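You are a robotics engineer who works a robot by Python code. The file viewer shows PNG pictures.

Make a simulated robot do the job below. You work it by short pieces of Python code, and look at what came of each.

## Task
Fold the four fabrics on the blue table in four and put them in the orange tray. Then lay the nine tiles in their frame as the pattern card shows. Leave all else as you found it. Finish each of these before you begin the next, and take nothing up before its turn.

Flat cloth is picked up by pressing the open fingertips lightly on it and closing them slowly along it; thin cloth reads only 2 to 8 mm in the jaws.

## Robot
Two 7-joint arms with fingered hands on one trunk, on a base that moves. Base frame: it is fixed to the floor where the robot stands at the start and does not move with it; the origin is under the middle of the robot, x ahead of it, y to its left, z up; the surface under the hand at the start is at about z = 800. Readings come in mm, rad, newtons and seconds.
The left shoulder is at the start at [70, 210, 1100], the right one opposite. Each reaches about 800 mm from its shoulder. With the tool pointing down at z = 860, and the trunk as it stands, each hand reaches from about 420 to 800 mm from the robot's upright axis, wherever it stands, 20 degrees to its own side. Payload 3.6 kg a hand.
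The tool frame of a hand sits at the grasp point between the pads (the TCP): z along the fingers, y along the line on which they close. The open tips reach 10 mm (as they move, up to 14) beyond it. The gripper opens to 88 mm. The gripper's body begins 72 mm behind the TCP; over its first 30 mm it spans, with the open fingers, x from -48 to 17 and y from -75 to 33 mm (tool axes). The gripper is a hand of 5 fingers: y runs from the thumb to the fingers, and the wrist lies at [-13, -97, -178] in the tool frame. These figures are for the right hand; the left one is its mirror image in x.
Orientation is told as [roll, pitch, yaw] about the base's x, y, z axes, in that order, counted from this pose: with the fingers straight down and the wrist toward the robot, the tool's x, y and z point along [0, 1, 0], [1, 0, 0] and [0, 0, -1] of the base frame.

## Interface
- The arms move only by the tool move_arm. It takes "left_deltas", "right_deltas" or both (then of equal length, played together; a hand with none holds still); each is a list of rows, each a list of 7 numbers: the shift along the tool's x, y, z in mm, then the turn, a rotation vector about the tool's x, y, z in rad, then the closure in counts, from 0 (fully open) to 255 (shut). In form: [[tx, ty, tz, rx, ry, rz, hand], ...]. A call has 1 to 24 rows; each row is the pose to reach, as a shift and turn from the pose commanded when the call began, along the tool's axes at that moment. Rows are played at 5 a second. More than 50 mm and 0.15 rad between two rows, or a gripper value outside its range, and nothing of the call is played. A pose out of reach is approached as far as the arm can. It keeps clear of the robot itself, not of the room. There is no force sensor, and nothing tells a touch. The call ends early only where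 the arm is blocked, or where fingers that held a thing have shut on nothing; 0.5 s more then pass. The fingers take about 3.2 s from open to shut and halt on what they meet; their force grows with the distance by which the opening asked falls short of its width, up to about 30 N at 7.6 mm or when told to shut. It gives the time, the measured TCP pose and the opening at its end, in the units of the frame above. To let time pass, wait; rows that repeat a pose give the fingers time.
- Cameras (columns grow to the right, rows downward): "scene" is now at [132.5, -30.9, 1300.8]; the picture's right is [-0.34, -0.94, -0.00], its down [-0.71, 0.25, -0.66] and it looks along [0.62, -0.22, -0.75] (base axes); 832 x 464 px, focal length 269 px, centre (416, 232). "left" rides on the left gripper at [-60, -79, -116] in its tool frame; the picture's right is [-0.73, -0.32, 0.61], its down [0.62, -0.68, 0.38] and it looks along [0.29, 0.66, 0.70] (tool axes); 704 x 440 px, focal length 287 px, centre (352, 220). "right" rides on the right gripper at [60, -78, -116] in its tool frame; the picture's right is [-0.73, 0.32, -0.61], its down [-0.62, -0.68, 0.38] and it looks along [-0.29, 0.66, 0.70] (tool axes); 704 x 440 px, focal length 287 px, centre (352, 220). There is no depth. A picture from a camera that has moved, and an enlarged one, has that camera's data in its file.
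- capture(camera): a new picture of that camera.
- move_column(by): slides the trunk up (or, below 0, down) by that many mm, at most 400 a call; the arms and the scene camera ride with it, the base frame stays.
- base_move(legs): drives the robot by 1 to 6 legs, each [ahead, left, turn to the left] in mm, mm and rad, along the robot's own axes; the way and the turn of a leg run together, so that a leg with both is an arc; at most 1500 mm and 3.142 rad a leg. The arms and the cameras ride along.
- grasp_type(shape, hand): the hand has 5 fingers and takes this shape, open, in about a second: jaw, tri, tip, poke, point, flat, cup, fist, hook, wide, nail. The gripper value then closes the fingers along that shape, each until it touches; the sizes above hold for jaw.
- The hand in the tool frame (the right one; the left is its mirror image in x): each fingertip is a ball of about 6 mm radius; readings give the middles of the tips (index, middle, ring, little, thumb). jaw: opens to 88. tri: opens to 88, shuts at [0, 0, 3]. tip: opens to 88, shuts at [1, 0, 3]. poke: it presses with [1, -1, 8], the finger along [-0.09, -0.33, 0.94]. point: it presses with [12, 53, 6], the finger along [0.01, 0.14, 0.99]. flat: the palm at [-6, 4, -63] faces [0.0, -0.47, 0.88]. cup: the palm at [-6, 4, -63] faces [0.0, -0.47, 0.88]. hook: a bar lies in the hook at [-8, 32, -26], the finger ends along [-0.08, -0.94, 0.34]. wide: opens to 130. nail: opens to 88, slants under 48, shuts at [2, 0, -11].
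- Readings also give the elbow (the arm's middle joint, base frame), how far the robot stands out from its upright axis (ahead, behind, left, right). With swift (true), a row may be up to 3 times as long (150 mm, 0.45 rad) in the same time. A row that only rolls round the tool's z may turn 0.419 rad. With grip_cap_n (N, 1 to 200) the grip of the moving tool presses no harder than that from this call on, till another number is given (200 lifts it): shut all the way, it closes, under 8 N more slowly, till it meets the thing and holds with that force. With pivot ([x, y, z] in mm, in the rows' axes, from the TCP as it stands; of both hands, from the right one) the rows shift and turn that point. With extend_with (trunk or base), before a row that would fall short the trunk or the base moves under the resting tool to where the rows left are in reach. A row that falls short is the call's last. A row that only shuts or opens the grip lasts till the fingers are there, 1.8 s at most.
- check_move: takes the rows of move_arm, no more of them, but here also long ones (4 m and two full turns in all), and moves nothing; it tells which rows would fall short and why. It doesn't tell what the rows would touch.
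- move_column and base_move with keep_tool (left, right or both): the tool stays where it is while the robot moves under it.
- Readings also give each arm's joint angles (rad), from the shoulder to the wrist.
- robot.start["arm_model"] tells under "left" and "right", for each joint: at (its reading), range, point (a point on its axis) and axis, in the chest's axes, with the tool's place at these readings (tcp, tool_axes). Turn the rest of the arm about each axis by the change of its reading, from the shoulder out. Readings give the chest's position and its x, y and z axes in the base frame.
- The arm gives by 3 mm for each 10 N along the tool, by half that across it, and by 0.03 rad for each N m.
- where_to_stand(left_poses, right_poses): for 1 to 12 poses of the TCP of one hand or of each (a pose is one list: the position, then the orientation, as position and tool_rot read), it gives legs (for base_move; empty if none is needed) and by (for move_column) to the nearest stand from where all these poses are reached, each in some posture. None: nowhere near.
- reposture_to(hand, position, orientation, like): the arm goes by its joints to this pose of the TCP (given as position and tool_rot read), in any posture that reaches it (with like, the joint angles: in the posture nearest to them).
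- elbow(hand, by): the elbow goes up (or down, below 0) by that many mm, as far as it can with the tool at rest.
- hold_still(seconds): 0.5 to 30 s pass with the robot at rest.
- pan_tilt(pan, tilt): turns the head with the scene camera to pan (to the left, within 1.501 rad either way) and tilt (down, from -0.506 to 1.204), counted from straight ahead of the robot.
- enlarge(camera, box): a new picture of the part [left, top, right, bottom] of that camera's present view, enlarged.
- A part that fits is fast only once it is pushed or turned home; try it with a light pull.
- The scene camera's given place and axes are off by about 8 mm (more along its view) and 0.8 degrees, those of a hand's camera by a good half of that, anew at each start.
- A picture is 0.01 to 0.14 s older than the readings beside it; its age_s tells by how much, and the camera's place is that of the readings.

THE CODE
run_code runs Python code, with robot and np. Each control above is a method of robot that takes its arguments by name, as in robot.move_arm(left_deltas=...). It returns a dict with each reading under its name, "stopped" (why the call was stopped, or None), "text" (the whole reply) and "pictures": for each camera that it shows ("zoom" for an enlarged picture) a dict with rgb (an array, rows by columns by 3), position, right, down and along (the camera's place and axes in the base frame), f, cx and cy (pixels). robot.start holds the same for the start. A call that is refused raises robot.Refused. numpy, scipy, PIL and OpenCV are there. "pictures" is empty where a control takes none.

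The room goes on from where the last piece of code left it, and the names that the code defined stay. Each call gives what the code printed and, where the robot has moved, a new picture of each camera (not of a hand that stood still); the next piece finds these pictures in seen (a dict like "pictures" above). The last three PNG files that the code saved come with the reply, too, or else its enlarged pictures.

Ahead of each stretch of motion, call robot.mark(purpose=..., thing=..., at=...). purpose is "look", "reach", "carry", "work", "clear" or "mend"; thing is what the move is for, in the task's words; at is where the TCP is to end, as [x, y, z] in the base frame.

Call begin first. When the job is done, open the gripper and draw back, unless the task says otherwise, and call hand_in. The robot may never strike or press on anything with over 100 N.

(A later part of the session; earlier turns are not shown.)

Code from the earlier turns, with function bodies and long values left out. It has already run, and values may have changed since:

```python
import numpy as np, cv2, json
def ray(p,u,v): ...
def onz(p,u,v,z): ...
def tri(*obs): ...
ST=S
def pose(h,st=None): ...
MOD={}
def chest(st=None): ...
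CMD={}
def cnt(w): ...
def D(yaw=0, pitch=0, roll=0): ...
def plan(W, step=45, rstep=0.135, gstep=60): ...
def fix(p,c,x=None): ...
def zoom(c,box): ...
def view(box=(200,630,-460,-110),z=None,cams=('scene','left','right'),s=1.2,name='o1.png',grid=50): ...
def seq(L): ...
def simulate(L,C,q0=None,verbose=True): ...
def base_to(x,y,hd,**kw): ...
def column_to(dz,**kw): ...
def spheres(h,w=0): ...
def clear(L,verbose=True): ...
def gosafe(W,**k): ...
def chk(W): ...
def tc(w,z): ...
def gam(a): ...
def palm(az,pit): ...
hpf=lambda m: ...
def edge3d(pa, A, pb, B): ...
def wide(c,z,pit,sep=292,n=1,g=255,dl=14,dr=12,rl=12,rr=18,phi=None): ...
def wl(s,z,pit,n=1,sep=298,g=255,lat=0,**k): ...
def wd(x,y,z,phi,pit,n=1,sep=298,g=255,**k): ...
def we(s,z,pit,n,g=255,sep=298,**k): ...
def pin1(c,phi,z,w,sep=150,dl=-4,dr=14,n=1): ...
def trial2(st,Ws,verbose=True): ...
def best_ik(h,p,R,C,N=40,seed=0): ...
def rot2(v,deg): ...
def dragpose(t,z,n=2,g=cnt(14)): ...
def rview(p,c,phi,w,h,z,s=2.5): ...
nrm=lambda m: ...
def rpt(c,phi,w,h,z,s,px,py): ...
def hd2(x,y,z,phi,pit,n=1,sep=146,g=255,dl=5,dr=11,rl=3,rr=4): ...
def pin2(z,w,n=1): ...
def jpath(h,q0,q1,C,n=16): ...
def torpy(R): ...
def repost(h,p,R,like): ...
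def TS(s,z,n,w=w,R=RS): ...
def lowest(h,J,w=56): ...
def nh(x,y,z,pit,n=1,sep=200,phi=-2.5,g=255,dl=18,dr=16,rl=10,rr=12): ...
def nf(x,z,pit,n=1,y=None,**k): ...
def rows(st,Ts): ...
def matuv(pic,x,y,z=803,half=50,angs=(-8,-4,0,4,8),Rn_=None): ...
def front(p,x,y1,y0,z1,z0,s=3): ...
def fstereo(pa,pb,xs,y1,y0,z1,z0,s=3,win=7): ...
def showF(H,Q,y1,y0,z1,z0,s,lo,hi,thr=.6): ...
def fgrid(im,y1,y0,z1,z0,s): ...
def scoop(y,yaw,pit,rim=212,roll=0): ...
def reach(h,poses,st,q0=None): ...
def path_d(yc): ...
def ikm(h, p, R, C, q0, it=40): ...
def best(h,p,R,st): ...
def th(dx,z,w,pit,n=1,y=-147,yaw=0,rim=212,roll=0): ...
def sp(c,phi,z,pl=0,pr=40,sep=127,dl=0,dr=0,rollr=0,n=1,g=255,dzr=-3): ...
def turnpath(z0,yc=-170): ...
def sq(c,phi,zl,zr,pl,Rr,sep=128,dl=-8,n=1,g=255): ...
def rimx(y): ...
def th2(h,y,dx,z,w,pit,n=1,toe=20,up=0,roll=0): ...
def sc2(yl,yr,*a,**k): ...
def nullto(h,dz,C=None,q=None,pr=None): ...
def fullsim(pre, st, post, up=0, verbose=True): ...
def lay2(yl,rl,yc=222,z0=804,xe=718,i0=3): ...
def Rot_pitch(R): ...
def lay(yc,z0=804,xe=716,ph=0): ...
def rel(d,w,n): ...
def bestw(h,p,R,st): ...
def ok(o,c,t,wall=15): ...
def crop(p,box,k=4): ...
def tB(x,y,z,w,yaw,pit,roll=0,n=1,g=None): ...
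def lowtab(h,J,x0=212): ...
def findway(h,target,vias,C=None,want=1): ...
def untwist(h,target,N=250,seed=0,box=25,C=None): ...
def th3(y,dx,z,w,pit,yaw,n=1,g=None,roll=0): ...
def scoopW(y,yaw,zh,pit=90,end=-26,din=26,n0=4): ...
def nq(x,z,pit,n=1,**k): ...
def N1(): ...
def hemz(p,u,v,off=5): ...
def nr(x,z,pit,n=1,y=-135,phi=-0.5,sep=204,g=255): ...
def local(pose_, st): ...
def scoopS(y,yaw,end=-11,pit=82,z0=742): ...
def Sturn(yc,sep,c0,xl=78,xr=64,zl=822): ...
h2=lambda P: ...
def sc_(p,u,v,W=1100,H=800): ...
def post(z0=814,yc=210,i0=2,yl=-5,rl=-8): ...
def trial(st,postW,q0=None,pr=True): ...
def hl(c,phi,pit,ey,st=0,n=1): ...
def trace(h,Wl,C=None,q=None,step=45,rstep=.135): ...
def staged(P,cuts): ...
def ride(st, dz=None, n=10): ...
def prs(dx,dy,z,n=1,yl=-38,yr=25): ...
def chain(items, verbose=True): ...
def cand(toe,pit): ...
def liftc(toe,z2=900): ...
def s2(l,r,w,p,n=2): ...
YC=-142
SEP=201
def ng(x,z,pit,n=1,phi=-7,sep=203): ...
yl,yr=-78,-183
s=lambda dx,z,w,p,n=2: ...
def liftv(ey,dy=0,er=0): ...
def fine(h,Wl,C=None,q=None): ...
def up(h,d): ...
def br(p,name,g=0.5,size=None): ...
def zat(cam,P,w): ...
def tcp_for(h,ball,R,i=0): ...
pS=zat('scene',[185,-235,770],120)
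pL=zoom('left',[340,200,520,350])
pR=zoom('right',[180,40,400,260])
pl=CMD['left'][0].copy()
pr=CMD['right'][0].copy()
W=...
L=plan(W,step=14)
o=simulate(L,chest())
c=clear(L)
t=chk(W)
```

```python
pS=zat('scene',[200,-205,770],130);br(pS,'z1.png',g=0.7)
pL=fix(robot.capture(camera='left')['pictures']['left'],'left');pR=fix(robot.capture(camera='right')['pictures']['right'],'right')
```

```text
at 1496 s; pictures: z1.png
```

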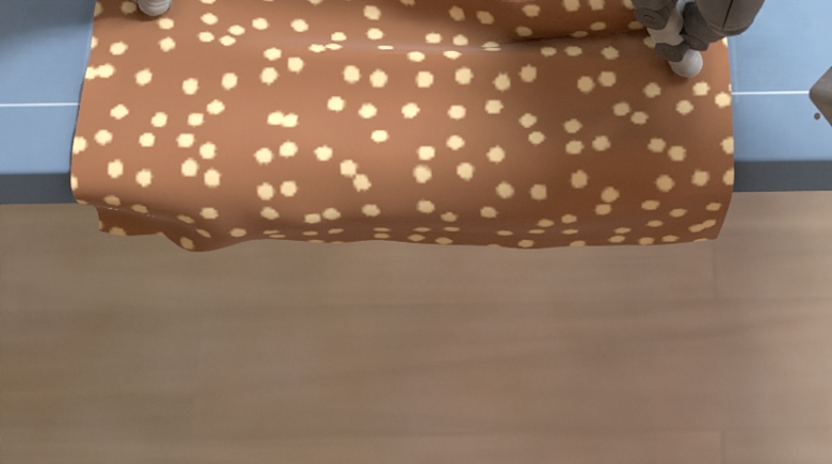

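```python
print('C1',tri((pS,719,238),(pR,224,324)))
print('C4',tri((pS,100,231),(pL,564,351)),tri((pS,100,231),(pL,555,347)))
for x in (205,215): 
    o_,d_=ray(pS,100,231);print(x,(o_+d_*(x-o_[0])/d_[0]).round())
print(YC,SEP,yl,yr)
```

```text
C1 (array([ 203.04, -323.16,  746.6 ]), [0.6, 0.6])
C4 (array([218.97, -76.01, 755.45]), [0.6, 0.6]) (array([221.1 , -76.58, 753.6 ]), [2.2, 2.2])
205 [205. -84. 782.]
215 [215. -78. 762.]
-142 201 -78 -183
at 1496 s; pictures: none, as the robot has not moved
```

```python
pl=CMD['left'][0].copy();pr=CMD['right'][0].copy()
W={'left':[(pl+[22,-1,0],CMD['left'][1],255)],'right':[(pr+[28,-1,0],CMD['right'][1],255)]}
robot.mark(purpose='work',thing='brown fabric',at=list(pl+[22,-1,0]))
gosafe(W,step=10)
pS=zat('scene',[200,-205,790],130);br(pS,'z1.png',g=0.7)
```

```text
["left joints allow a turn about the tool's z of: [1.222, -1.396]", "right joints allow a turn about the tool's z of: [1.047, -1.571]"]
 left p=[ 320.6 -104.5  809.3] err=[-0.2  0.4  0.2] rerr=[ 0.11 -0.06  0.  ] w=0.0 elb=[52.0, 151.0, 1056.0] q=[ 0.88  0.86 -1.21  1.55  1.45 -0.79 -0.54]
 right p=[ 284.  -314.5  810.6] err=[0.1 0.3 0.6] rerr=[ 0.11  0.17 -0.12] w=0.0 elb=[58.0, -628.0, 1035.0] q=[ 0.95  0.58 -1.36  1.65  1.03 -0.82  0.02]
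 t 1496.9 chest [-215.0, -259.1, 1188.8] stands [580.0, 270.0, 500.0, 420.0] stopped: None
at 1497 s; pictures: scene, right, left, z1.png
```

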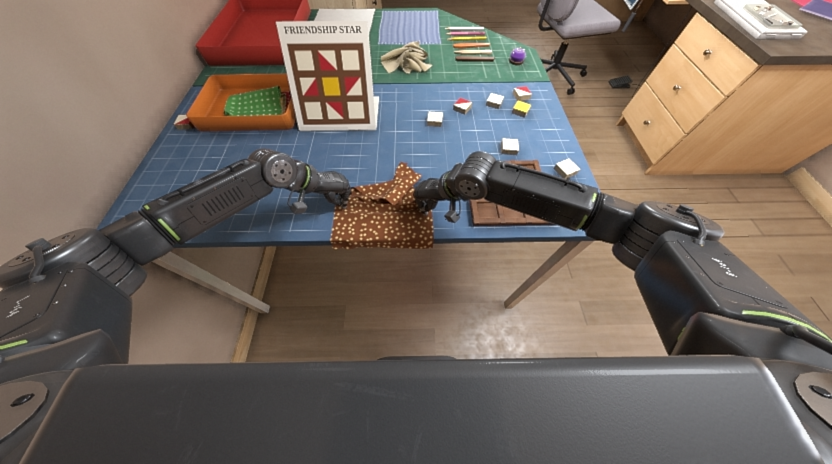

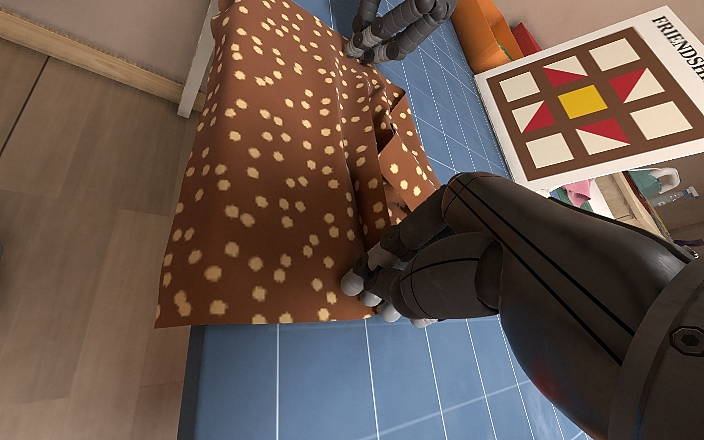

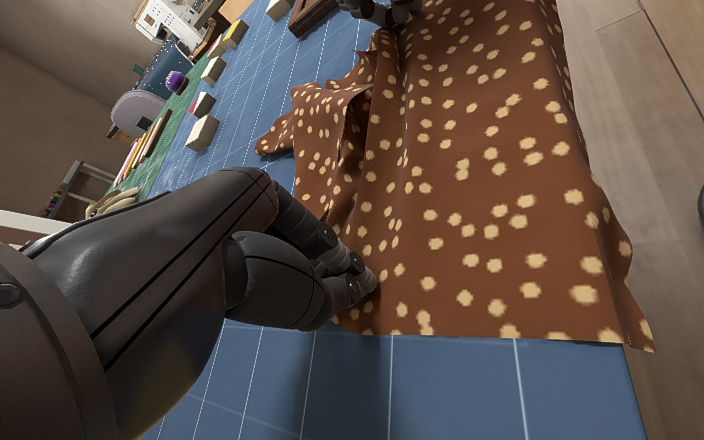

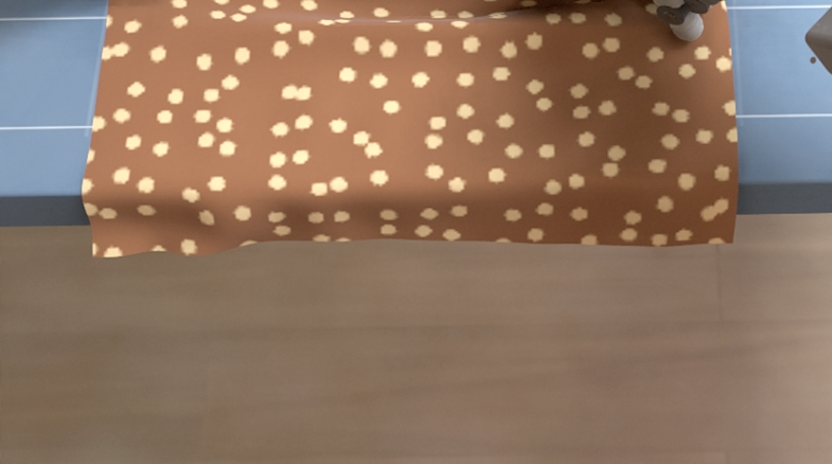

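```python
pL=fix(robot.capture(camera='left')['pictures']['left'],'left');pR=fix(robot.capture(camera='right')['pictures']['right'],'right')
print('C1',tri((pS,733,243),(pR,155,328)),rimx(-328))
print('C4',tri((pS,93,256),(pL,655,352)),rimx(-76))
YC=-202;yl,yr=YC+101,YC-101;toe=24
g=cnt(56)
lift0={'left':(CMD['left'][0]+[0,0,28],CMD['left'][1],cnt(20),2),'right':(CMD['right'][0]+[0,0,28],CMD['right'][1],cnt(20),2)}
stA=(-237,-202,-3,89)
v0={'left':local(([285,-90,865],D(-48,12,-3),g),stA),'right':local(([250,-300,862],D(40,12,3),g),stA)}
v1={'left':([215,-98,862],D(-toe-10,36,-3),g),'right':([185,-304,846],D(toe+4,36,3),g)}
v2={'left':([170,-101,826],D(-toe-4,58,0),g),'right':([160,-302,820],D(toe,58,0),g)}
s=lambda dx,z,w,p,n=1:sc2(yl,yr,dx,z,w,p,n,toe=toe)
S=[s(-55,765,64,76),s(-28,752,68,78),s(4,752,68,78,2),s(2,762,60,78,2),s(-7,768,54,78,2),s(-10,780,44,78,2),s(-12,793,32,76,2),s(-13,798,16,74,3),s(-13,803,0,72,4)]
LF=liftc(24)
YC=-138
T=chain([lift0,v0,('stand',stA),v1,v2]+S+LF+[('stand',(-237,-202,-3,245)),('stand',(-270,YC,-3,245)),nh(215,YC,1150,44,sep=202)]+N1(),2)
```

```text
C1 (array([ 195.51, -325.76,  775.6 ]), [0.4, 0.4]) 206.35106382978722
C4 (array([211.71, -75.25, 768.95]), [1.7, 1.7]) 217.63636363636363
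{'left': ([1.45, -0.84], [55.0, 158.0, 1065.0]), 'right': ([1.05, -0.87], [61.0, -633.0, 1046.0])}
{'left': ([1.1, -0.62], [29.0, 175.0, 1058.0]), 'right': ([0.74, -0.72], [-1.0, -689.0, 1038.0])}
{'left': ([-0.04, -0.35], [-125.0, 232.0, 981.0]), 'right': ([-0.33, -0.44], [-163.0, -623.0, 964.0])}
{'left': ([-0.49, 0.32], [-273.0, 85.0, 917.0]), 'right': ([-0.9, 0.4], [-300.0, -427.0, 909.0])}
{'left': ([-0.42, 0.9], [-254.0, 22.0, 899.0]), 'right': ([-0.7, 0.97], [-270.0, -357.0, 902.0])}
{'left': ([-0.4, 0.97], [-221.0, 18.0, 889.0]), 'right': ([-0.67, 1.02], [-237.0, -359.0, 893.0])}
{'left': ([-0.4, 0.95], [-193.0, 17.0, 884.0]), 'right': ([-0.68, 1.0], [-208.0, -362.0, 888.0])}
{'left': ([-0.41, 0.93], [-198.0, 18.0, 885.0]), 'right': ([-0.68, 0.98], [-214.0, -361.0, 889.0])}
{'left': ([-0.41, 0.92], [-208.0, 19.0, 886.0]), 'right': ([-0.68, 0.98], [-225.0, -360.0, 890.0])}
{'left': ([-0.41, 0.9], [-215.0, 21.0, 888.0]), 'right': ([-0.69, 0.96], [-232.0, -360.0, 892.0])}
{'left': ([-0.42, 0.83], [-225.0, 26.0, 890.0]), 'right': ([-0.71, 0.89], [-242.0, -362.0, 894.0])}
{'left': ([-0.43, 0.78], [-230.0, 29.0, 892.0]), 'right': ([-0.73, 0.85], [-248.0, -364.0, 895.0])}
{'left': ([-0.44, 0.74], [-234.0, 33.0, 893.0]), 'right': ([-0.75, 0.8], [-253.0, -366.0, 896.0])}
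{'left': ([-0.64, 0.54], [-260.0, -21.0, 902.0]), 'right': ([-0.94, 0.64], [-269.0, -309.0, 916.0])}
{'left': ([-0.68, 0.02], [-240.0, 61.0, 899.0]), 'right': ([-1.15, -0.0], [-263.0, -422.0, 895.0])}
{'left': ([-0.3, -0.55], [-153.0, 161.0, 923.0]), 'right': ([-0.48, -0.67], [-160.0, -558.0, 917.0])}
{'left': ([-0.01, -0.89], [-126.0, 246.0, 1099.0]), 'right': ([-0.13, -0.96], [-134.0, -512.0, 1094.0])}
{'left': ([-0.21, -0.7], [-202.0, 241.0, 1089.0]), 'right': ([-0.39, -0.86], [-202.0, -512.0, 1084.0])}
{'left': ([-0.26, -0.63], [-240.0, 238.0, 1093.0]), 'right': ([-0.46, -0.75], [-240.0, -509.0, 1084.0])}
{'left': ([-0.21, -0.56], [-230.0, 230.0, 1085.0]), 'right': ([-0.4, -0.66], [-235.0, -501.0, 1078.0])}
{'left': ([0.1, -0.62], [-126.0, 220.0, 1082.0]), 'right': ([-0.05, -0.66], [-139.0, -492.0, 1081.0])}
{'left': ([0.36, -0.55], [-36.0, 190.0, 1103.0]), 'right': ([0.22, -0.56], [-53.0, -468.0, 1106.0])}
{'left': ([0.56, -0.22], [35.0, 137.0, 1139.0]), 'right': ([0.33, -0.22], [15.0, -412.0, 1140.0])}
left err 11 mg 0.03 min|q6| 0.02 q5 range -0.7 1.5 crossings 2 end [ 0.7  0.3 -0.9  0.9  0.6 -0.2  0.3] wall 188 hands 120
right err 0 mg 0.03 min|q6| 0.00 q5 range -1.2 1.0 crossings 2 end [ 0.8  0.2 -1.   0.9  0.3 -0.2  0.6] wall 752 hands 120
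at 1499 s; pictures: none, as the robot has not moved
```

```python
for h in T:
    print(h)
    for i,r_ in enumerate(T[h]):
        if r_[10]>1 or r_[11]<0.06: print(i,r_[:7].round(2),r_[10].round(1),r_[11].round(2))
print(MOD['left']['rng'])
```

```text
left
46 [-0.05  0.67 -0.42  2.48 -0.12 -0.83  0.59] 0.0 0.03
47 [-0.21  0.62 -0.39  2.48 -0.21 -0.7   0.57] 10.6 0.03
48 [-0.3   0.62 -0.39  2.46 -0.24 -0.68  0.58] 0.0 0.05
right
47 [-0.04  0.61 -0.64  2.48 -0.39 -0.86  0.75] 0.0 0.03
[[-1.15  2.97]
 [-0.4   2.57]
 [-2.57  2.57]
 [ 0.03  2.51]
 [-2.86  2.86]
 [-1.41  1.41]
 [-3.    3.  ]]
at 1499 s; pictures: none, as the robot has not moved
```

```python
robot.mark(purpose='reach',thing='brown fabric corners',at=[200,-202,790])
gosafe(seq([lift0,v0]),quiet=True)
base_to(-237,-202,-3)
W=seq([v1,v2,S[0],S[1]])
L=plan(W);o=simulate(L,chest());c=clear(L);t=chk(W);print(t,lowtab(L) if 'lowtab' in globals() else '')
if ok(o,c,t): gosafe(W)
```

```text
["left joints allow a turn about the tool's z of: [2.793, -1.047]", "right joints allow a turn about the tool's z of: [0.873, -3.316]"]
base [-239.1, -201.9, -0.051] stands [570.0, 270.0, 520.0, 490.0] None
left err 0.0 margin 0.35 wall 186 q [-0.31  0.03 -0.04  1.43 -0.41  0.97  0.42] elbow end [-222.   18.  889.]
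right err 0.0 margin 0.24 wall 805 q [-0.31 -0.16  0.07  1.42 -0.64  1.01  0.49] elbow end [-238. -363.  892.]
{'left': {'card': 308, 'tray': 350, 'wall': 412}, 'right': {'card': 355, 'tray': 508, 'wall': 760}, 'hands': 146}
Traceback (most recent call last):
  File "code588", line 5, in <module>
    L=plan(W);o=simulate(L,chest());c=clear(L);t=chk(W);print(t,lowtab(L) if 'lowtab' in globals() else '')
                                                                ~~~~~~^^^
TypeError: lowtab() missing 1 required positional argument: 'J'
at 1502 s; pictures: scene, right, left
```

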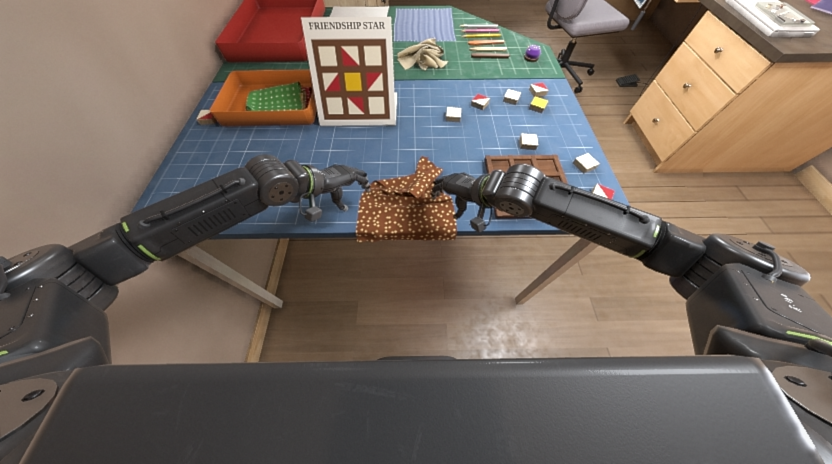

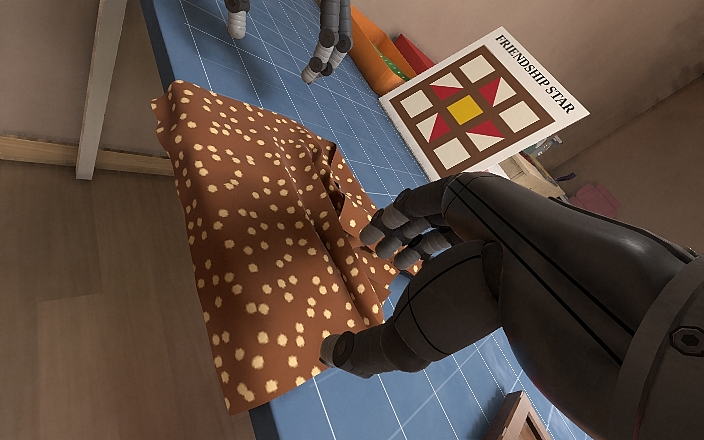

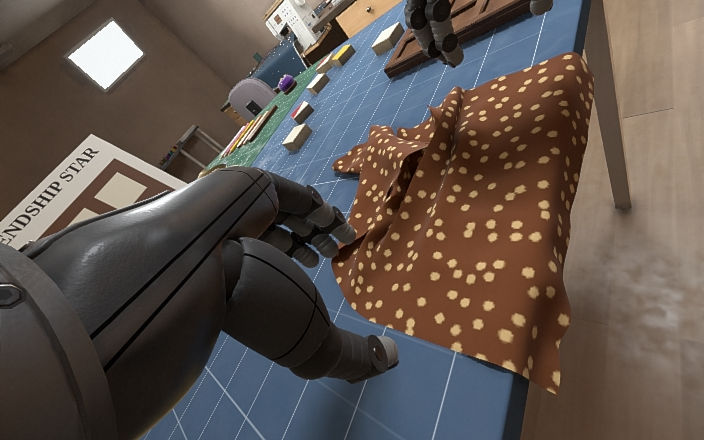

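```python
def dtab(L):
    out={}
    for h in L:
        ds=[]
        for p,R,g_ in L[h]:
            s_=spheres(h,88*(1-g_/255));X=s_[:,:3]@R.T+p
            dx=np.array([rimx(y) for y in X[:,1]])-X[:,0];dz=np.maximum(X[:,2]-800,772-X[:,2])
            d=np.where((dx>0)&(dz>0),np.hypot(dx,dz),np.maximum(dx,dz))-s_[:,3];ds.append(round(d.min()))
        out[h]=ds
    return out
print(t,dtab(L))
if ok(o,c,t) and min(min(v) for v in dtab(L).values())>10: gosafe(W)
```

```text
every row is in reach {'left': [41, 38, 35, 38, 36, 38, 44, 49, 46, 43, 41, 23], 'right': [36, 32, 35, 43, 44, 46, 45, 44, 43, 42, 41, 23]}
["left joints allow a turn about the tool's z of: [2.094, -0.873]", "right joints allow a turn about the tool's z of: [0.524, -2.793]"]
 left p=[ 192.7 -103.   792.2] err=[-0.49  0.44  0.45] rerr=[-0.09 -0.15  0.06] w=67.1 elb=[-215.0, 55.0, 891.0] q=[-0.3   0.17 -0.21  1.43 -0.15  0.93  0.25]
 right p=[ 184.  -300.3  792.2] err=[-0.31  0.77  0.45] rerr=[-0.21  0.14 -0.01] w=69.5 elb=[-240.0, -408.0, 888.0] q=[-0.3   0.01 -0.14  1.41 -0.34  0.93  0.3 ]
 t 1505.4 chest [-235.4, -199.6, 1189.9] stands [450.0, 270.0, 320.0, 270.0] stopped: None
at 1505 s; pictures: scene, right, left
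```

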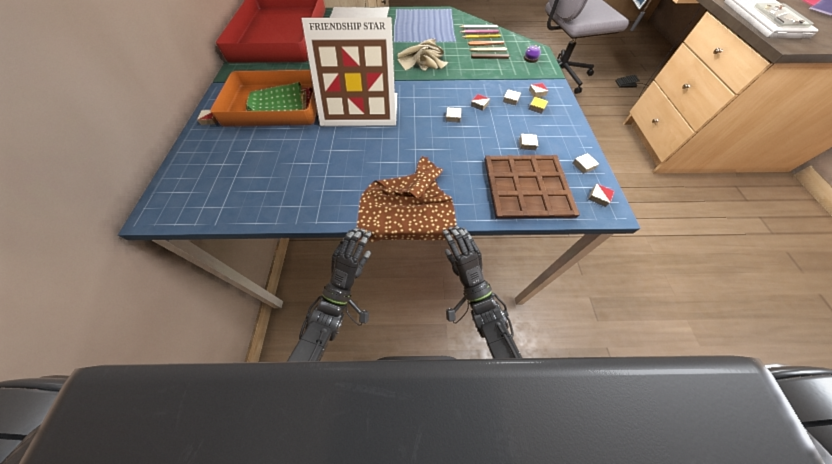

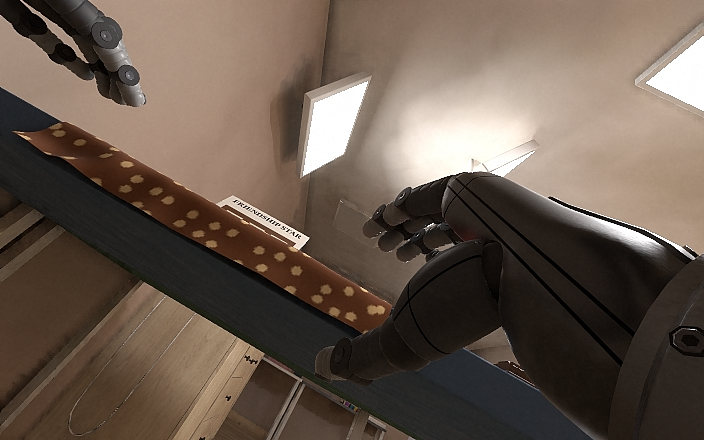

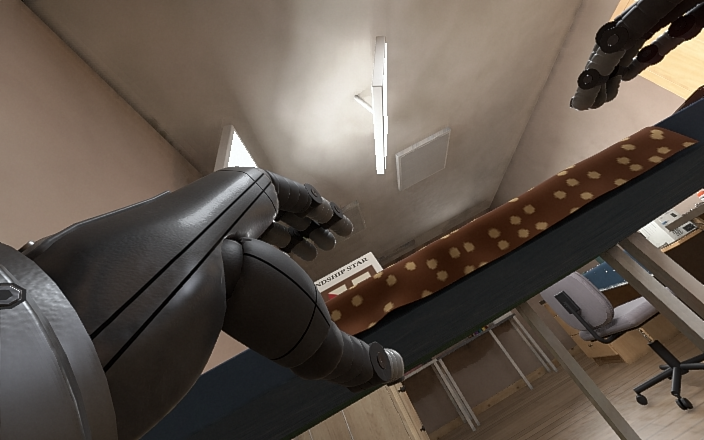

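```python
W=seq(S[2:7]);L=plan(W);o=simulate(L,chest());c=clear(L);t=chk(W);print(t,dtab(L))
if ok(o,c,t): gosafe(W)
pL=zoom('left',[260,170,460,380]);br(pL,'z1.png',g=0.7)
pR=zoom('right',[244,170,444,380]);br(pR,'z2.png',g=0.7)
```

```text
left err 0.0 margin 0.50 wall 378 q [-0.3   0.19 -0.21  1.55 -0.15  0.78  0.28] elbow end [-217.   63.  893.]
right err 0.0 margin 0.40 wall 816 q [-0.31  0.03 -0.15  1.54 -0.35  0.79  0.34] elbow end [-244. -414.  889.]
{'left': {'card': 365, 'tray': 411, 'wall': 445}, 'right': {'card': 393, 'tray': 542, 'wall': 769}, 'hands': 154}
every row is in reach {'left': [16, 13, 8, 3, 0, 1, 1, 2, 3, 4], 'right': [16, 13, 8, 3, 0, 1, 1, 2, 3, 4]}
["left joints allow a turn about the tool's z of: [1.92, -0.873]", "right joints allow a turn about the tool's z of: [0.524, -1.745]"]
 left p=[ 205.8 -101.2  815.3] err=[-0.75  0.89  0.23] rerr=[ 0.03 -0.22 -0.07] w=31.7 elb=[-215.0, 73.0, 894.0] q=[-0.3   0.23 -0.24  1.56 -0.08  0.78  0.23]
 right p=[ 197.3 -301.5  815.4] err=[-0.23  0.64  0.33] rerr=[0.03 0.09 0.02] w=31.9 elb=[-242.0, -434.0, 889.0] q=[-0.3   0.1  -0.23  1.55 -0.21  0.76  0.24]
 t 1508.0 chest [-235.6, -199.5, 1189.1] stands [460.0, 270.0, 340.0, 290.0] stopped: None
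at 1508 s; pictures: scene, right, left, z1.png, z2.png
```

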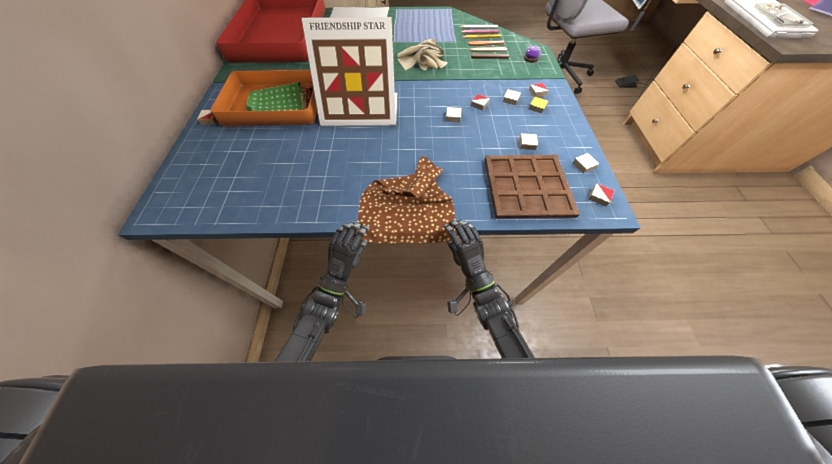

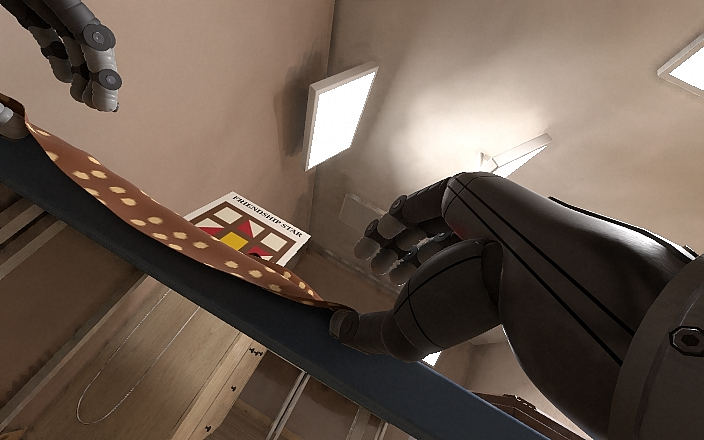

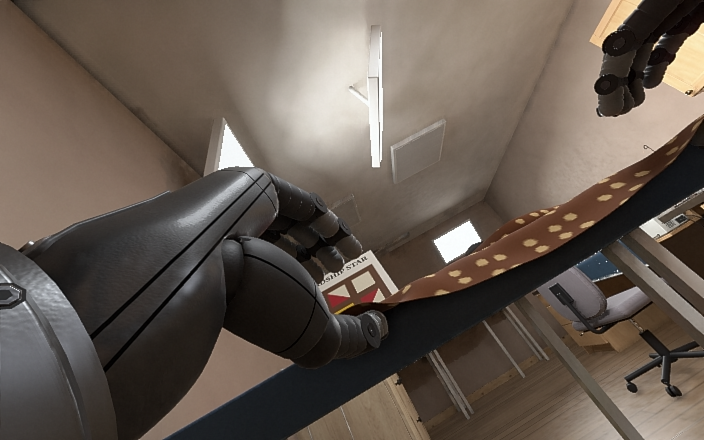

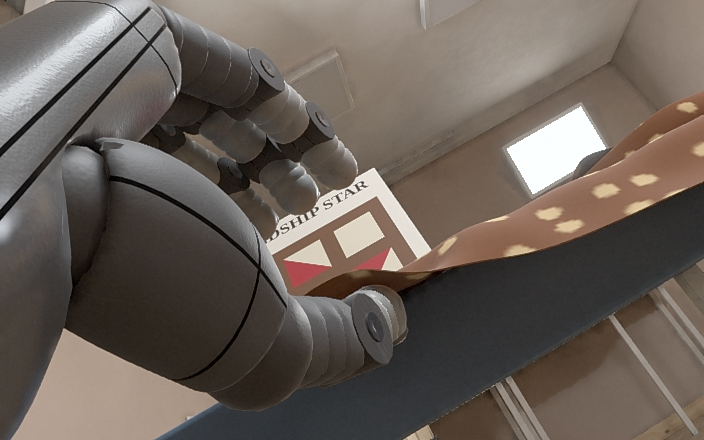

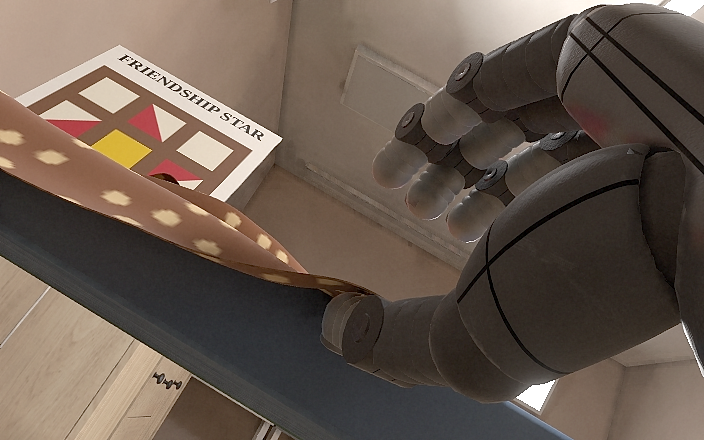

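```python
r=gosafe(seq(S[7:9]),grip_cap_n=18)
print(ST['left_width'],ST['right_width'],ST['left_fingertips'],ST['right_fingertips'])
if r:
    W=seq(LF);L=plan(W);o=simulate(L,chest());c=clear(L);t=chk(W);print(t,dtab(L))
    robot.mark(purpose='work',thing='brown fabric',at=[240,-202,900])
    if ok(o,c,t): gosafe(W)
pL=zoom('left',[260,170,460,380]);br(pL,'z1.png',g=0.7)
pR=zoom('right',[244,170,444,380]);br(pR,'z2.png',g=0.7)
```

```text
["left joints allow a turn about the tool's z of: [1.92, -0.873]", "right joints allow a turn about the tool's z of: [0.524, -1.745]"]
 left p=[ 202.4 -100.3  810. ] err=[-0.11  0.25  0.37] rerr=[ 0.09 -0.24 -0.18] w=0.0 elb=[-223.0, 79.0, 897.0] q=[-0.33  0.25 -0.24  1.61 -0.08  0.69  0.24]
 right p=[ 193.1 -302.5  810. ] err=[-0.25  0.86  0.37] rerr=[-0.31  0.06 -0.15] w=0.0 elb=[-251.0, -439.0, 891.0] q=[-0.33  0.12 -0.24  1.6  -0.22  0.68  0.25]
 t 1510.2 chest [-235.7, -199.5, 1189.1] stands [450.0, 270.0, 340.0, 300.0] stopped: None
0.0 0.0 [[-5.9, 3.1, 3.0], [9.1, 0.9, 4.2], [24.2, -1.9, -0.4], [36.1, 1.2, -9.6], [-0.7, -7.2, 3.4]] [[5.1, 5.4, 3.1], [-9.5, 2.6, 5.2], [-22.7, -0.7, 1.2], [-35.9, 2.2, -10.7], [-0.1, -8.0, 2.9]]
left err 0.0 margin 0.30 wall 331 q [-0.2   0.36 -0.3   2.22 -0.02 -0.52  0.12] elbow end [-182.  110.  899.]
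right err 0.0 margin 0.32 wall 781 q [-0.17  0.26 -0.38  2.19 -0.15 -0.55  0.16] elbow end [-206. -478.  890.]
{'left': {'card': 365, 'tray': 400, 'wall': 451}, 'right': {'card': 394, 'tray': 536, 'wall': 753}, 'hands': 120}
every row is in reach {'left': [5, 6, 8, 11, 30, 50, 62, 73, 85], 'right': [5, 7, 9, 12, 30, 50, 62, 73, 85]}
["left joints allow a turn about the tool's z of: [4.363, -0.524]", "right joints allow a turn about the tool's z of: [0.349, -4.538]"]
 left p=[ 244.7 -100.3  900.6] err=[-0.59  0.84  0.6 ] rerr=[ 0.09  0.02 -0.07] w=0.0 elb=[-185.0, 108.0, 900.0] q=[-0.21  0.36 -0.29  2.23 -0.01 -0.52  0.11]
 right p=[ 234.7 -301.6  900. ] err=[-0.01  1.26  0.  ] rerr=[-0.18  0.09 -0.08] w=0.0 elb=[-210.0, -470.0, 888.0] q=[-0.19  0.23 -0.37  2.2  -0.12 -0.55  0.1 ]
 t 1512.7 chest [-235.1, -199.7, 1189.0] stands [490.0, 270.0, 380.0, 330.0] stopped: None
at 1513 s; pictures: scene, right, left, z1.png, z2.png
```

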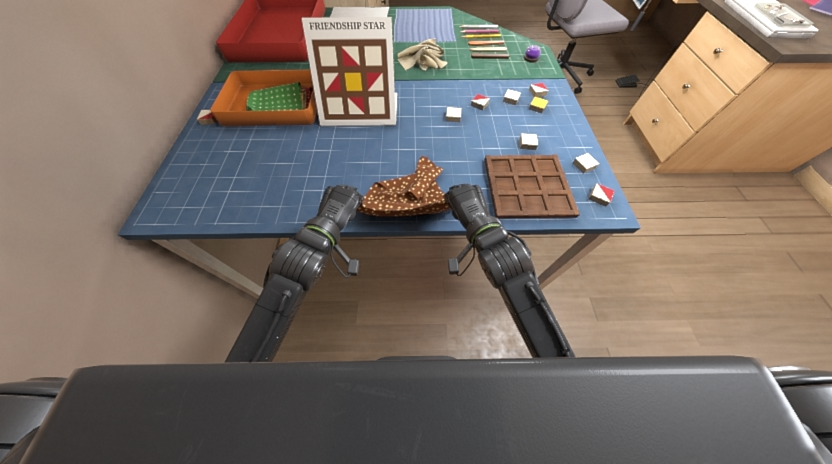

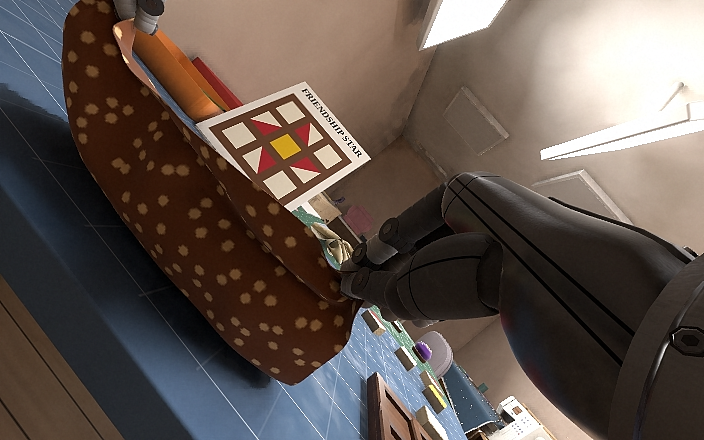

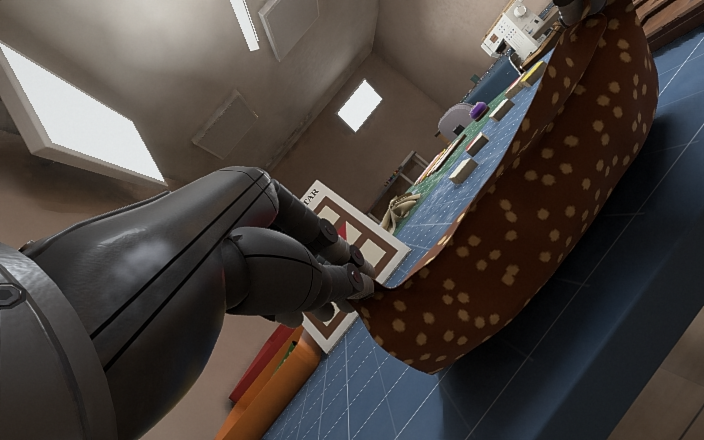

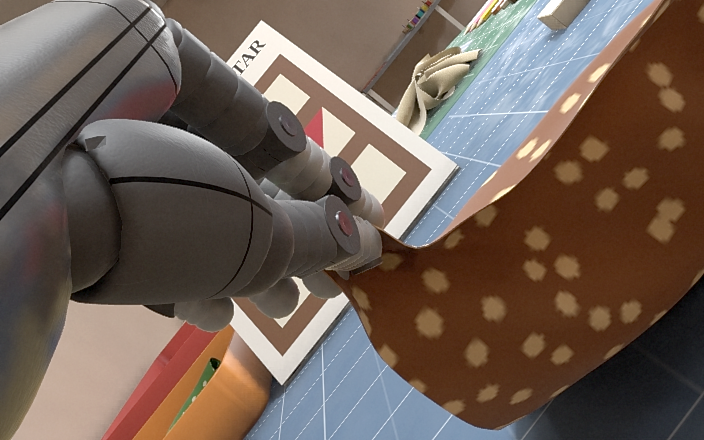

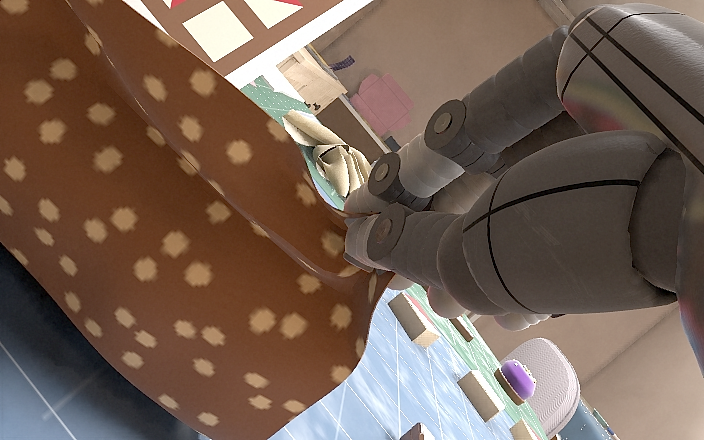

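```python
robot.mark(purpose='work',thing='brown fabric',at=[215,-138,1150])
column_to(245)
base_to(-270,YC,-3)
W=seq([nh(222,YC,1168,44,sep=202)]);L=plan(W);o=simulate(L,chest());c=clear(L);t=chk(W);print(t)
if ok(o,c,t): gosafe(W)
```

```text
chest [-235.4, -199.5, 1345.6] None
base [-269.1, -138.3, -0.051] stands [490.0, 270.0, 380.0, 330.0] None
left err 0.0 margin 0.09 wall 263 q [ 0.05  0.39 -0.25  2.43  0.18 -0.98  0.18] elbow end [-137.  176. 1060.]
right err 0.0 margin 0.12 wall 736 q [ 0.08  0.2  -0.34  2.39  0.07 -1.01  0.13] elbow end [-161. -404. 1046.]
{'left': {'card': 476, 'tray': 470, 'wall': 401}, 'right': {'card': 484, 'tray': 567, 'wall': 698}, 'hands': 134}
every row is in reach
["left joints allow a turn about the tool's z of: [4.887, -0.698]", "right joints allow a turn about the tool's z of: [0.349, -5.236]"]
 left p=[ 225.4  -36.2 1168. ] err=[-1.01  0.9   0.  ] rerr=[-0.17 -0.01  0.29] w=0.0 elb=[-141.0, 178.1, 1061.0] q=[ 0.04  0.39 -0.24  2.44  0.18 -0.97  0.18]
 right p=[ 217.  -238.2 1168. ] err=[-0.59  0.7   0.  ] rerr=[-0.   -0.06 -0.27] w=0.0 elb=[-158.0, -418.0, 1048.0] q=[ 0.09  0.24 -0.37  2.4   0.05 -1.01  0.19]
 t 1518.5 chest [-265.2, -138.0, 1344.8] stands [510.0, 270.0, 390.0, 340.0] stopped: None
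at 1518 s; pictures: scene, right, left
```

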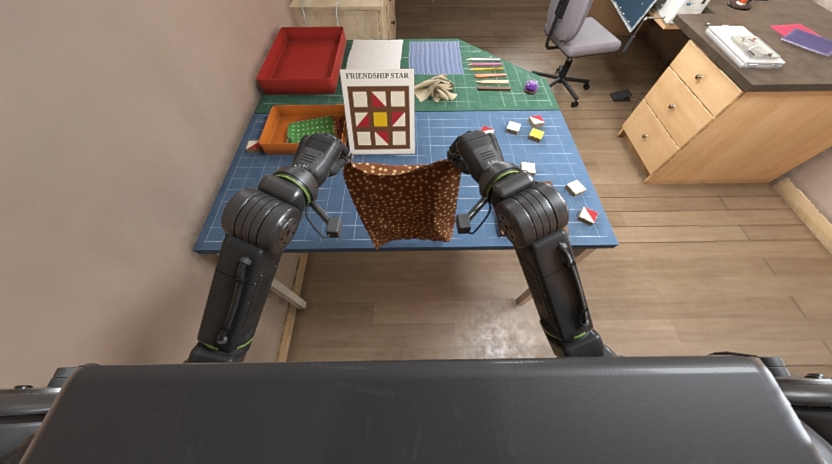

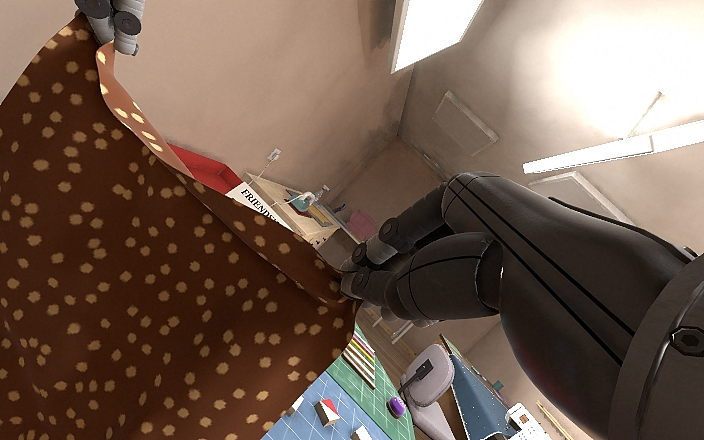

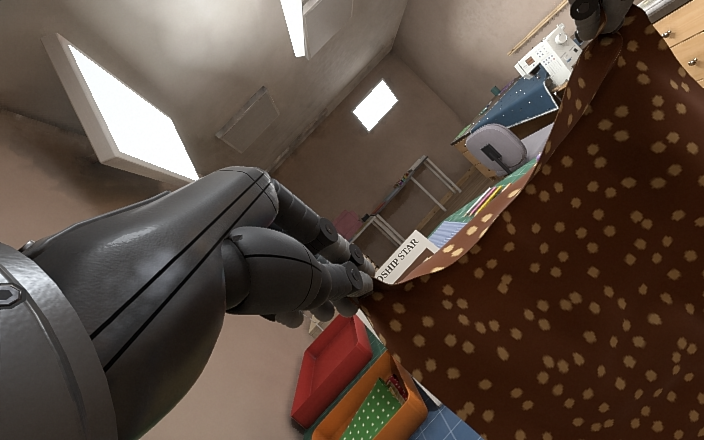

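```python
pS=zoom('scene',[335,150,475,260]);br(pS,'z1.png',g=0.55,size=(1248,696))
NN=[nq(178,1120,46),nq(150,1040,38),nq(145,960,30),nq(230,925,22),nq(330,925,20),nq(428,925,27),nq(441,941,29)]
W=seq(NN);L=plan(W);o=simulate(L,chest());c=clear(L);t=chk(W);print(t,dtab(L))
W0=seq(N1());print(chk(W0))
```

```text
left err 0.0 margin 0.05 wall 261 q [ 0.7   0.24 -0.66  0.87  0.73 -0.28 -0.17] elbow end [  29.  115. 1128.]
right err 0.0 margin 0.08 wall 737 q [ 0.71  0.14 -0.64  0.82  0.57 -0.26 -0.02] elbow end [   8. -386. 1129.]
{'left': {'card': 198, 'tray': 209, 'wall': 400}, 'right': {'card': 216, 'tray': 375, 'wall': 697}, 'hands': 136}
every row is in reach {'left': [330, 307, 270, 235, 198, 162, 141, 124, 112, 112, 112, 112, 112, 111, 111, 127], 'right': [329, 307, 270, 235, 198, 161, 141, 124, 112, 112, 112, 112, 112, 111, 111, 127]}
every row is in reach
at 1523 s; pictures: scene, z1.png
```

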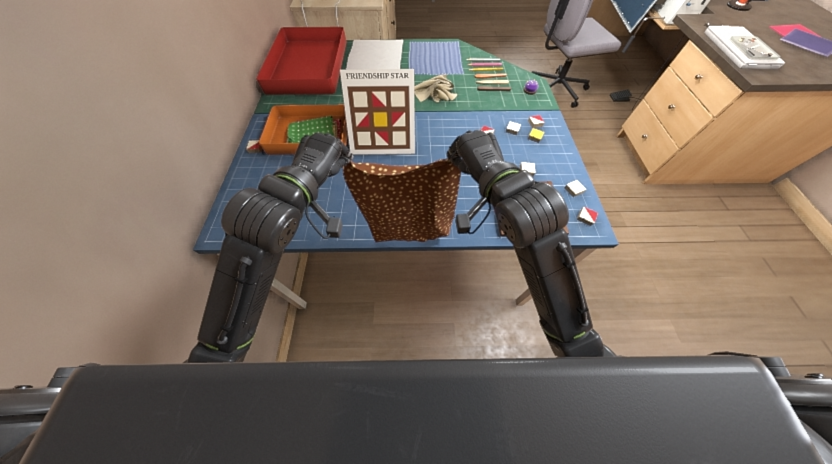

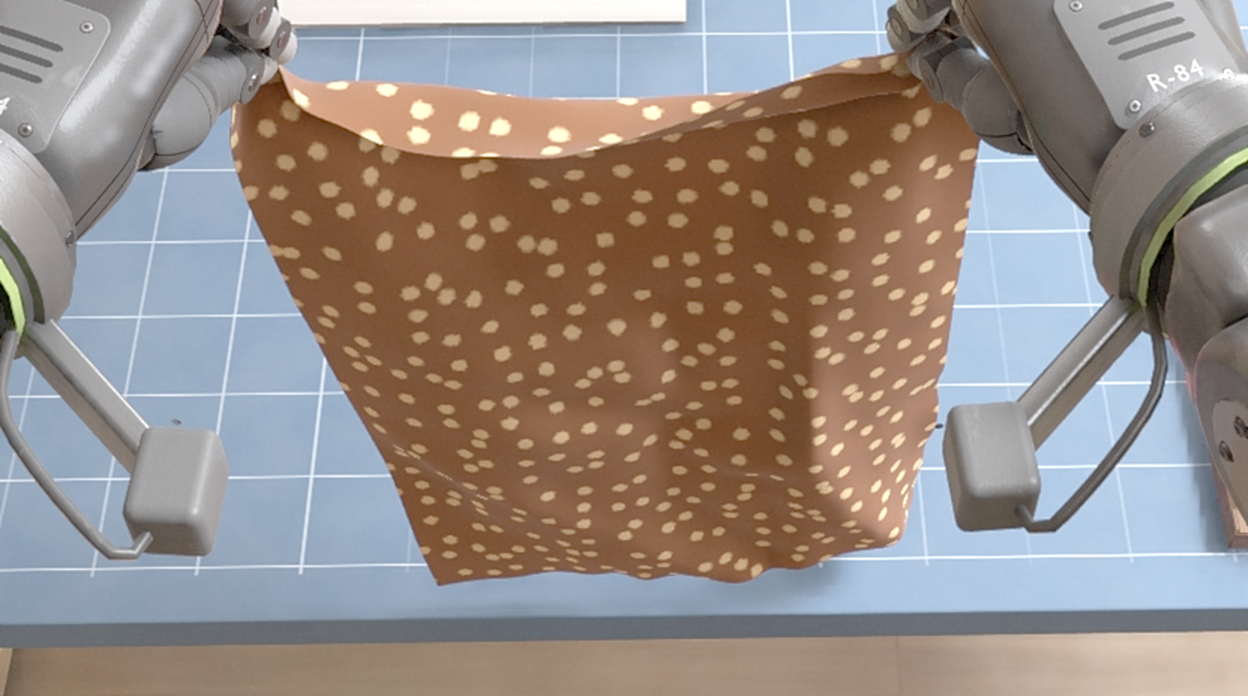

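```python
NN=[nq(168,1120,46),nq(140,1040,38),nq(140,960,30),nq(230,925,22),nq(330,925,20),nq(428,925,27)]
W=seq(NN);L=plan(W);o=simulate(L,chest());c=clear(L);t=chk(W);print(t)
robot.mark(purpose='work',thing='brown fabric',at=[430,-150,925])
if ok(o,c,t): gosafe(W)
pS=zat('scene',[280,-140,800],170);br(pS,'z1.png',g=0.6,size=(1248,696))
```

```text
left err 1.9 margin 0.03 wall 261 q [ 0.67  0.24 -0.64  0.89  0.71 -0.3  -0.16] elbow end [  21.  116. 1121.]
right err 0.0 margin 0.06 wall 737 q [ 0.68  0.14 -0.64  0.84  0.55 -0.28  0.  ] elbow end [   1. -387. 1121.]
{'left': {'card': 202, 'tray': 211, 'wall': 400}, 'right': {'card': 219, 'tray': 377, 'wall': 696}, 'hands': 136}
every row is in reach
["left joints allow a turn about the tool's z of: [0.0, -0.524]", "right joints allow a turn about the tool's z of: [0.349, 0.0]"]
 left p=[434.5 -47.3 925.8] err=[-0.41  1.22  0.8 ] rerr=[-0.03 -0.09 -0.13] w=0.0 elb=[17.0, 118.0, 1120.0] q=[ 0.65  0.25 -0.63  0.92  0.7  -0.3  -0.14]
 right p=[ 424.7 -248.9  926.1] err=[-0.39  0.38  1.1 ] rerr=[-0.43  0.06  0.1 ] w=0.0 elb=[-5.0, -388.0, 1117.0] q=[ 0.66  0.14 -0.6   0.87  0.53 -0.29 -0.  ]
 t 1526.9 chest [-264.5, -137.9, 1344.9] stands [720.0, 270.0, 340.0, 310.0] stopped: None
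at 1527 s; pictures: scene, right, left, z1.png
```

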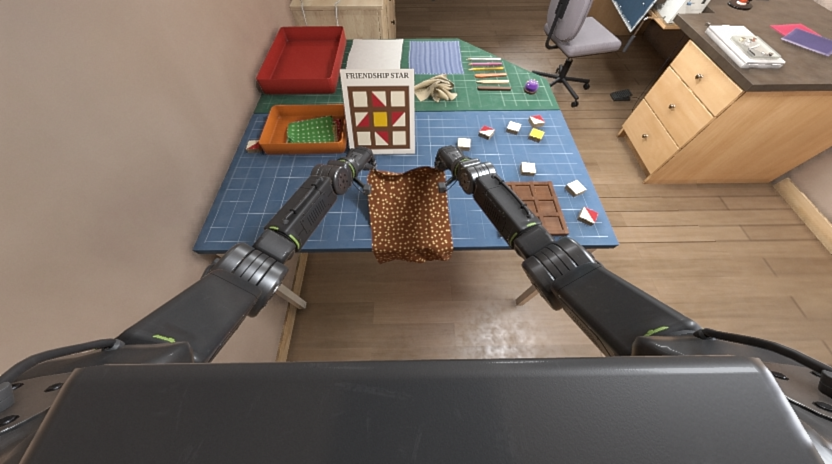

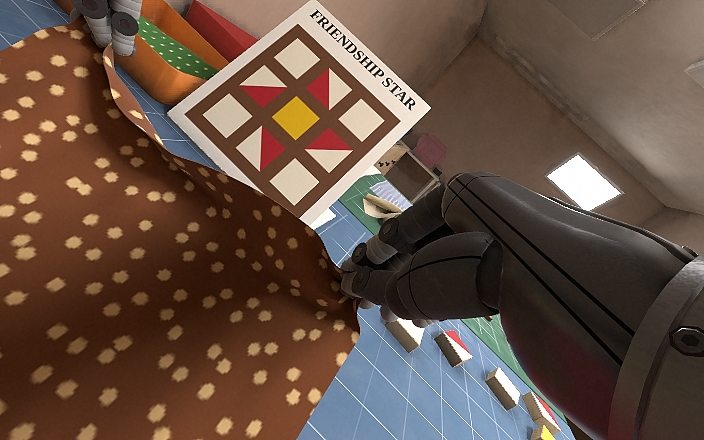

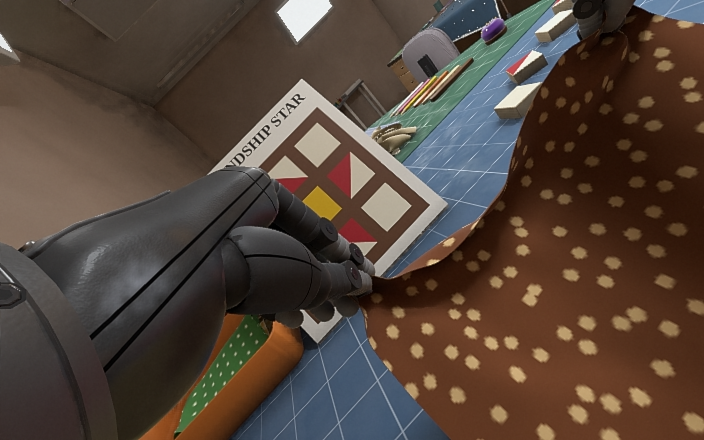

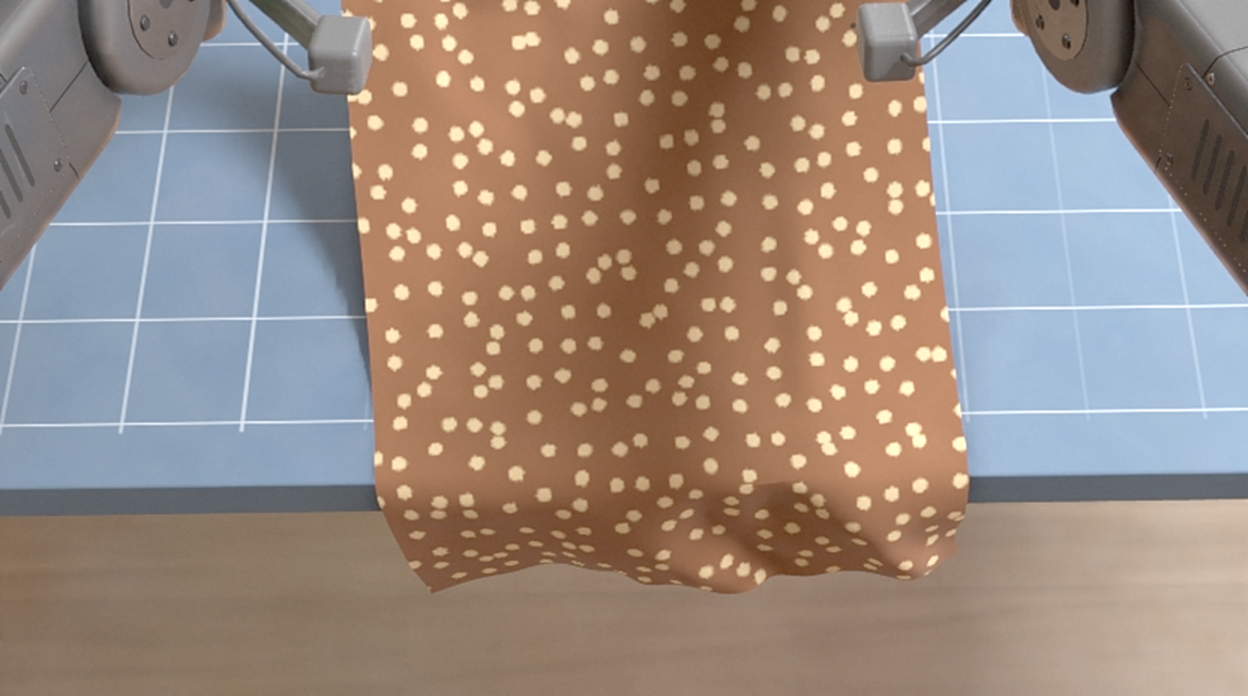

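```python
def onrim(p,u,v,dx):
    o_,d_=ray(p,u,v);X=o_+d_*(215-o_[0])/d_[0]
    for _ in range(3): X=o_+d_*(rimx(X[1])+dx-o_[0])/d_[0]
    return X.round()
for n,uv in [('L',(431,592)),('Lmid',(545,562)),('mid',(735,593)),('mid2',(830,572)),('R0',(910,578)),('R',(957,552))]:
    print(n,[onrim(pS,uv[0]/1.5,uv[1]/1.5,dx).tolist() for dx in (-15,-8,0)])
print(onz(pS,376/1.5,470/1.5,802),onz(pS,968/1.5,470/1.5,802))
```

```text
L [[204.0, -47.0, 731.0], [211.0, -45.0, 715.0], [219.0, -42.0, 696.0]]
Lmid [[202.0, -99.0, 762.0], [209.0, -98.0, 746.0], [217.0, -97.0, 728.0]]
mid [[197.0, -180.0, 725.0], [204.0, -181.0, 709.0], [212.0, -182.0, 690.0]]
mid2 [[195.0, -221.0, 746.0], [202.0, -223.0, 731.0], [210.0, -224.0, 712.0]]
R0 [[194.0, -257.0, 738.0], [201.0, -259.0, 722.0], [209.0, -262.0, 703.0]]
R [[193.0, -274.0, 764.0], [200.0, -277.0, 749.0], [208.0, -280.0, 731.0]]
[229.43 -32.2  802.  ] [ 213.28 -277.08  802.  ]
at 1527 s; pictures: none, as the robot has not moved
```

```python
W=seq([nq(441,941,29,n=3)]);t=chk(W);print(t)
if 'every row' in t: gosafe(W)
pS=zat('scene',[280,-140,800],170);br(pS,'z1.png',g=0.6,size=(1248,696))
```

```text
every row is in reach
["left joints allow a turn about the tool's z of: [0.0, -0.524]", "right joints allow a turn about the tool's z of: [0.349, 0.0]"]
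 left p=[447.5 -48.5 942.6] err=[-0.41  0.67  1.6 ] rerr=[-0.05 -0.19 -0.08] w=0.0 elb=[24.0, 117.0, 1126.0] q=[ 0.68  0.25 -0.64  0.91  0.71 -0.29 -0.15]
 right p=[ 437.6 -248.7  942.4] err=[-0.49  1.23  1.4 ] rerr=[-0.01  0.04  0.05] w=0.0 elb=[2.0, -387.0, 1124.0] q=[ 0.69  0.13 -0.6   0.86  0.53 -0.29 -0.01]
 t 1530.7 chest [-263.5, -137.9, 1344.9] stands [730.0, 270.0, 340.0, 310.0] stopped: None
at 1531 s; pictures: scene, right, left, z1.png
```

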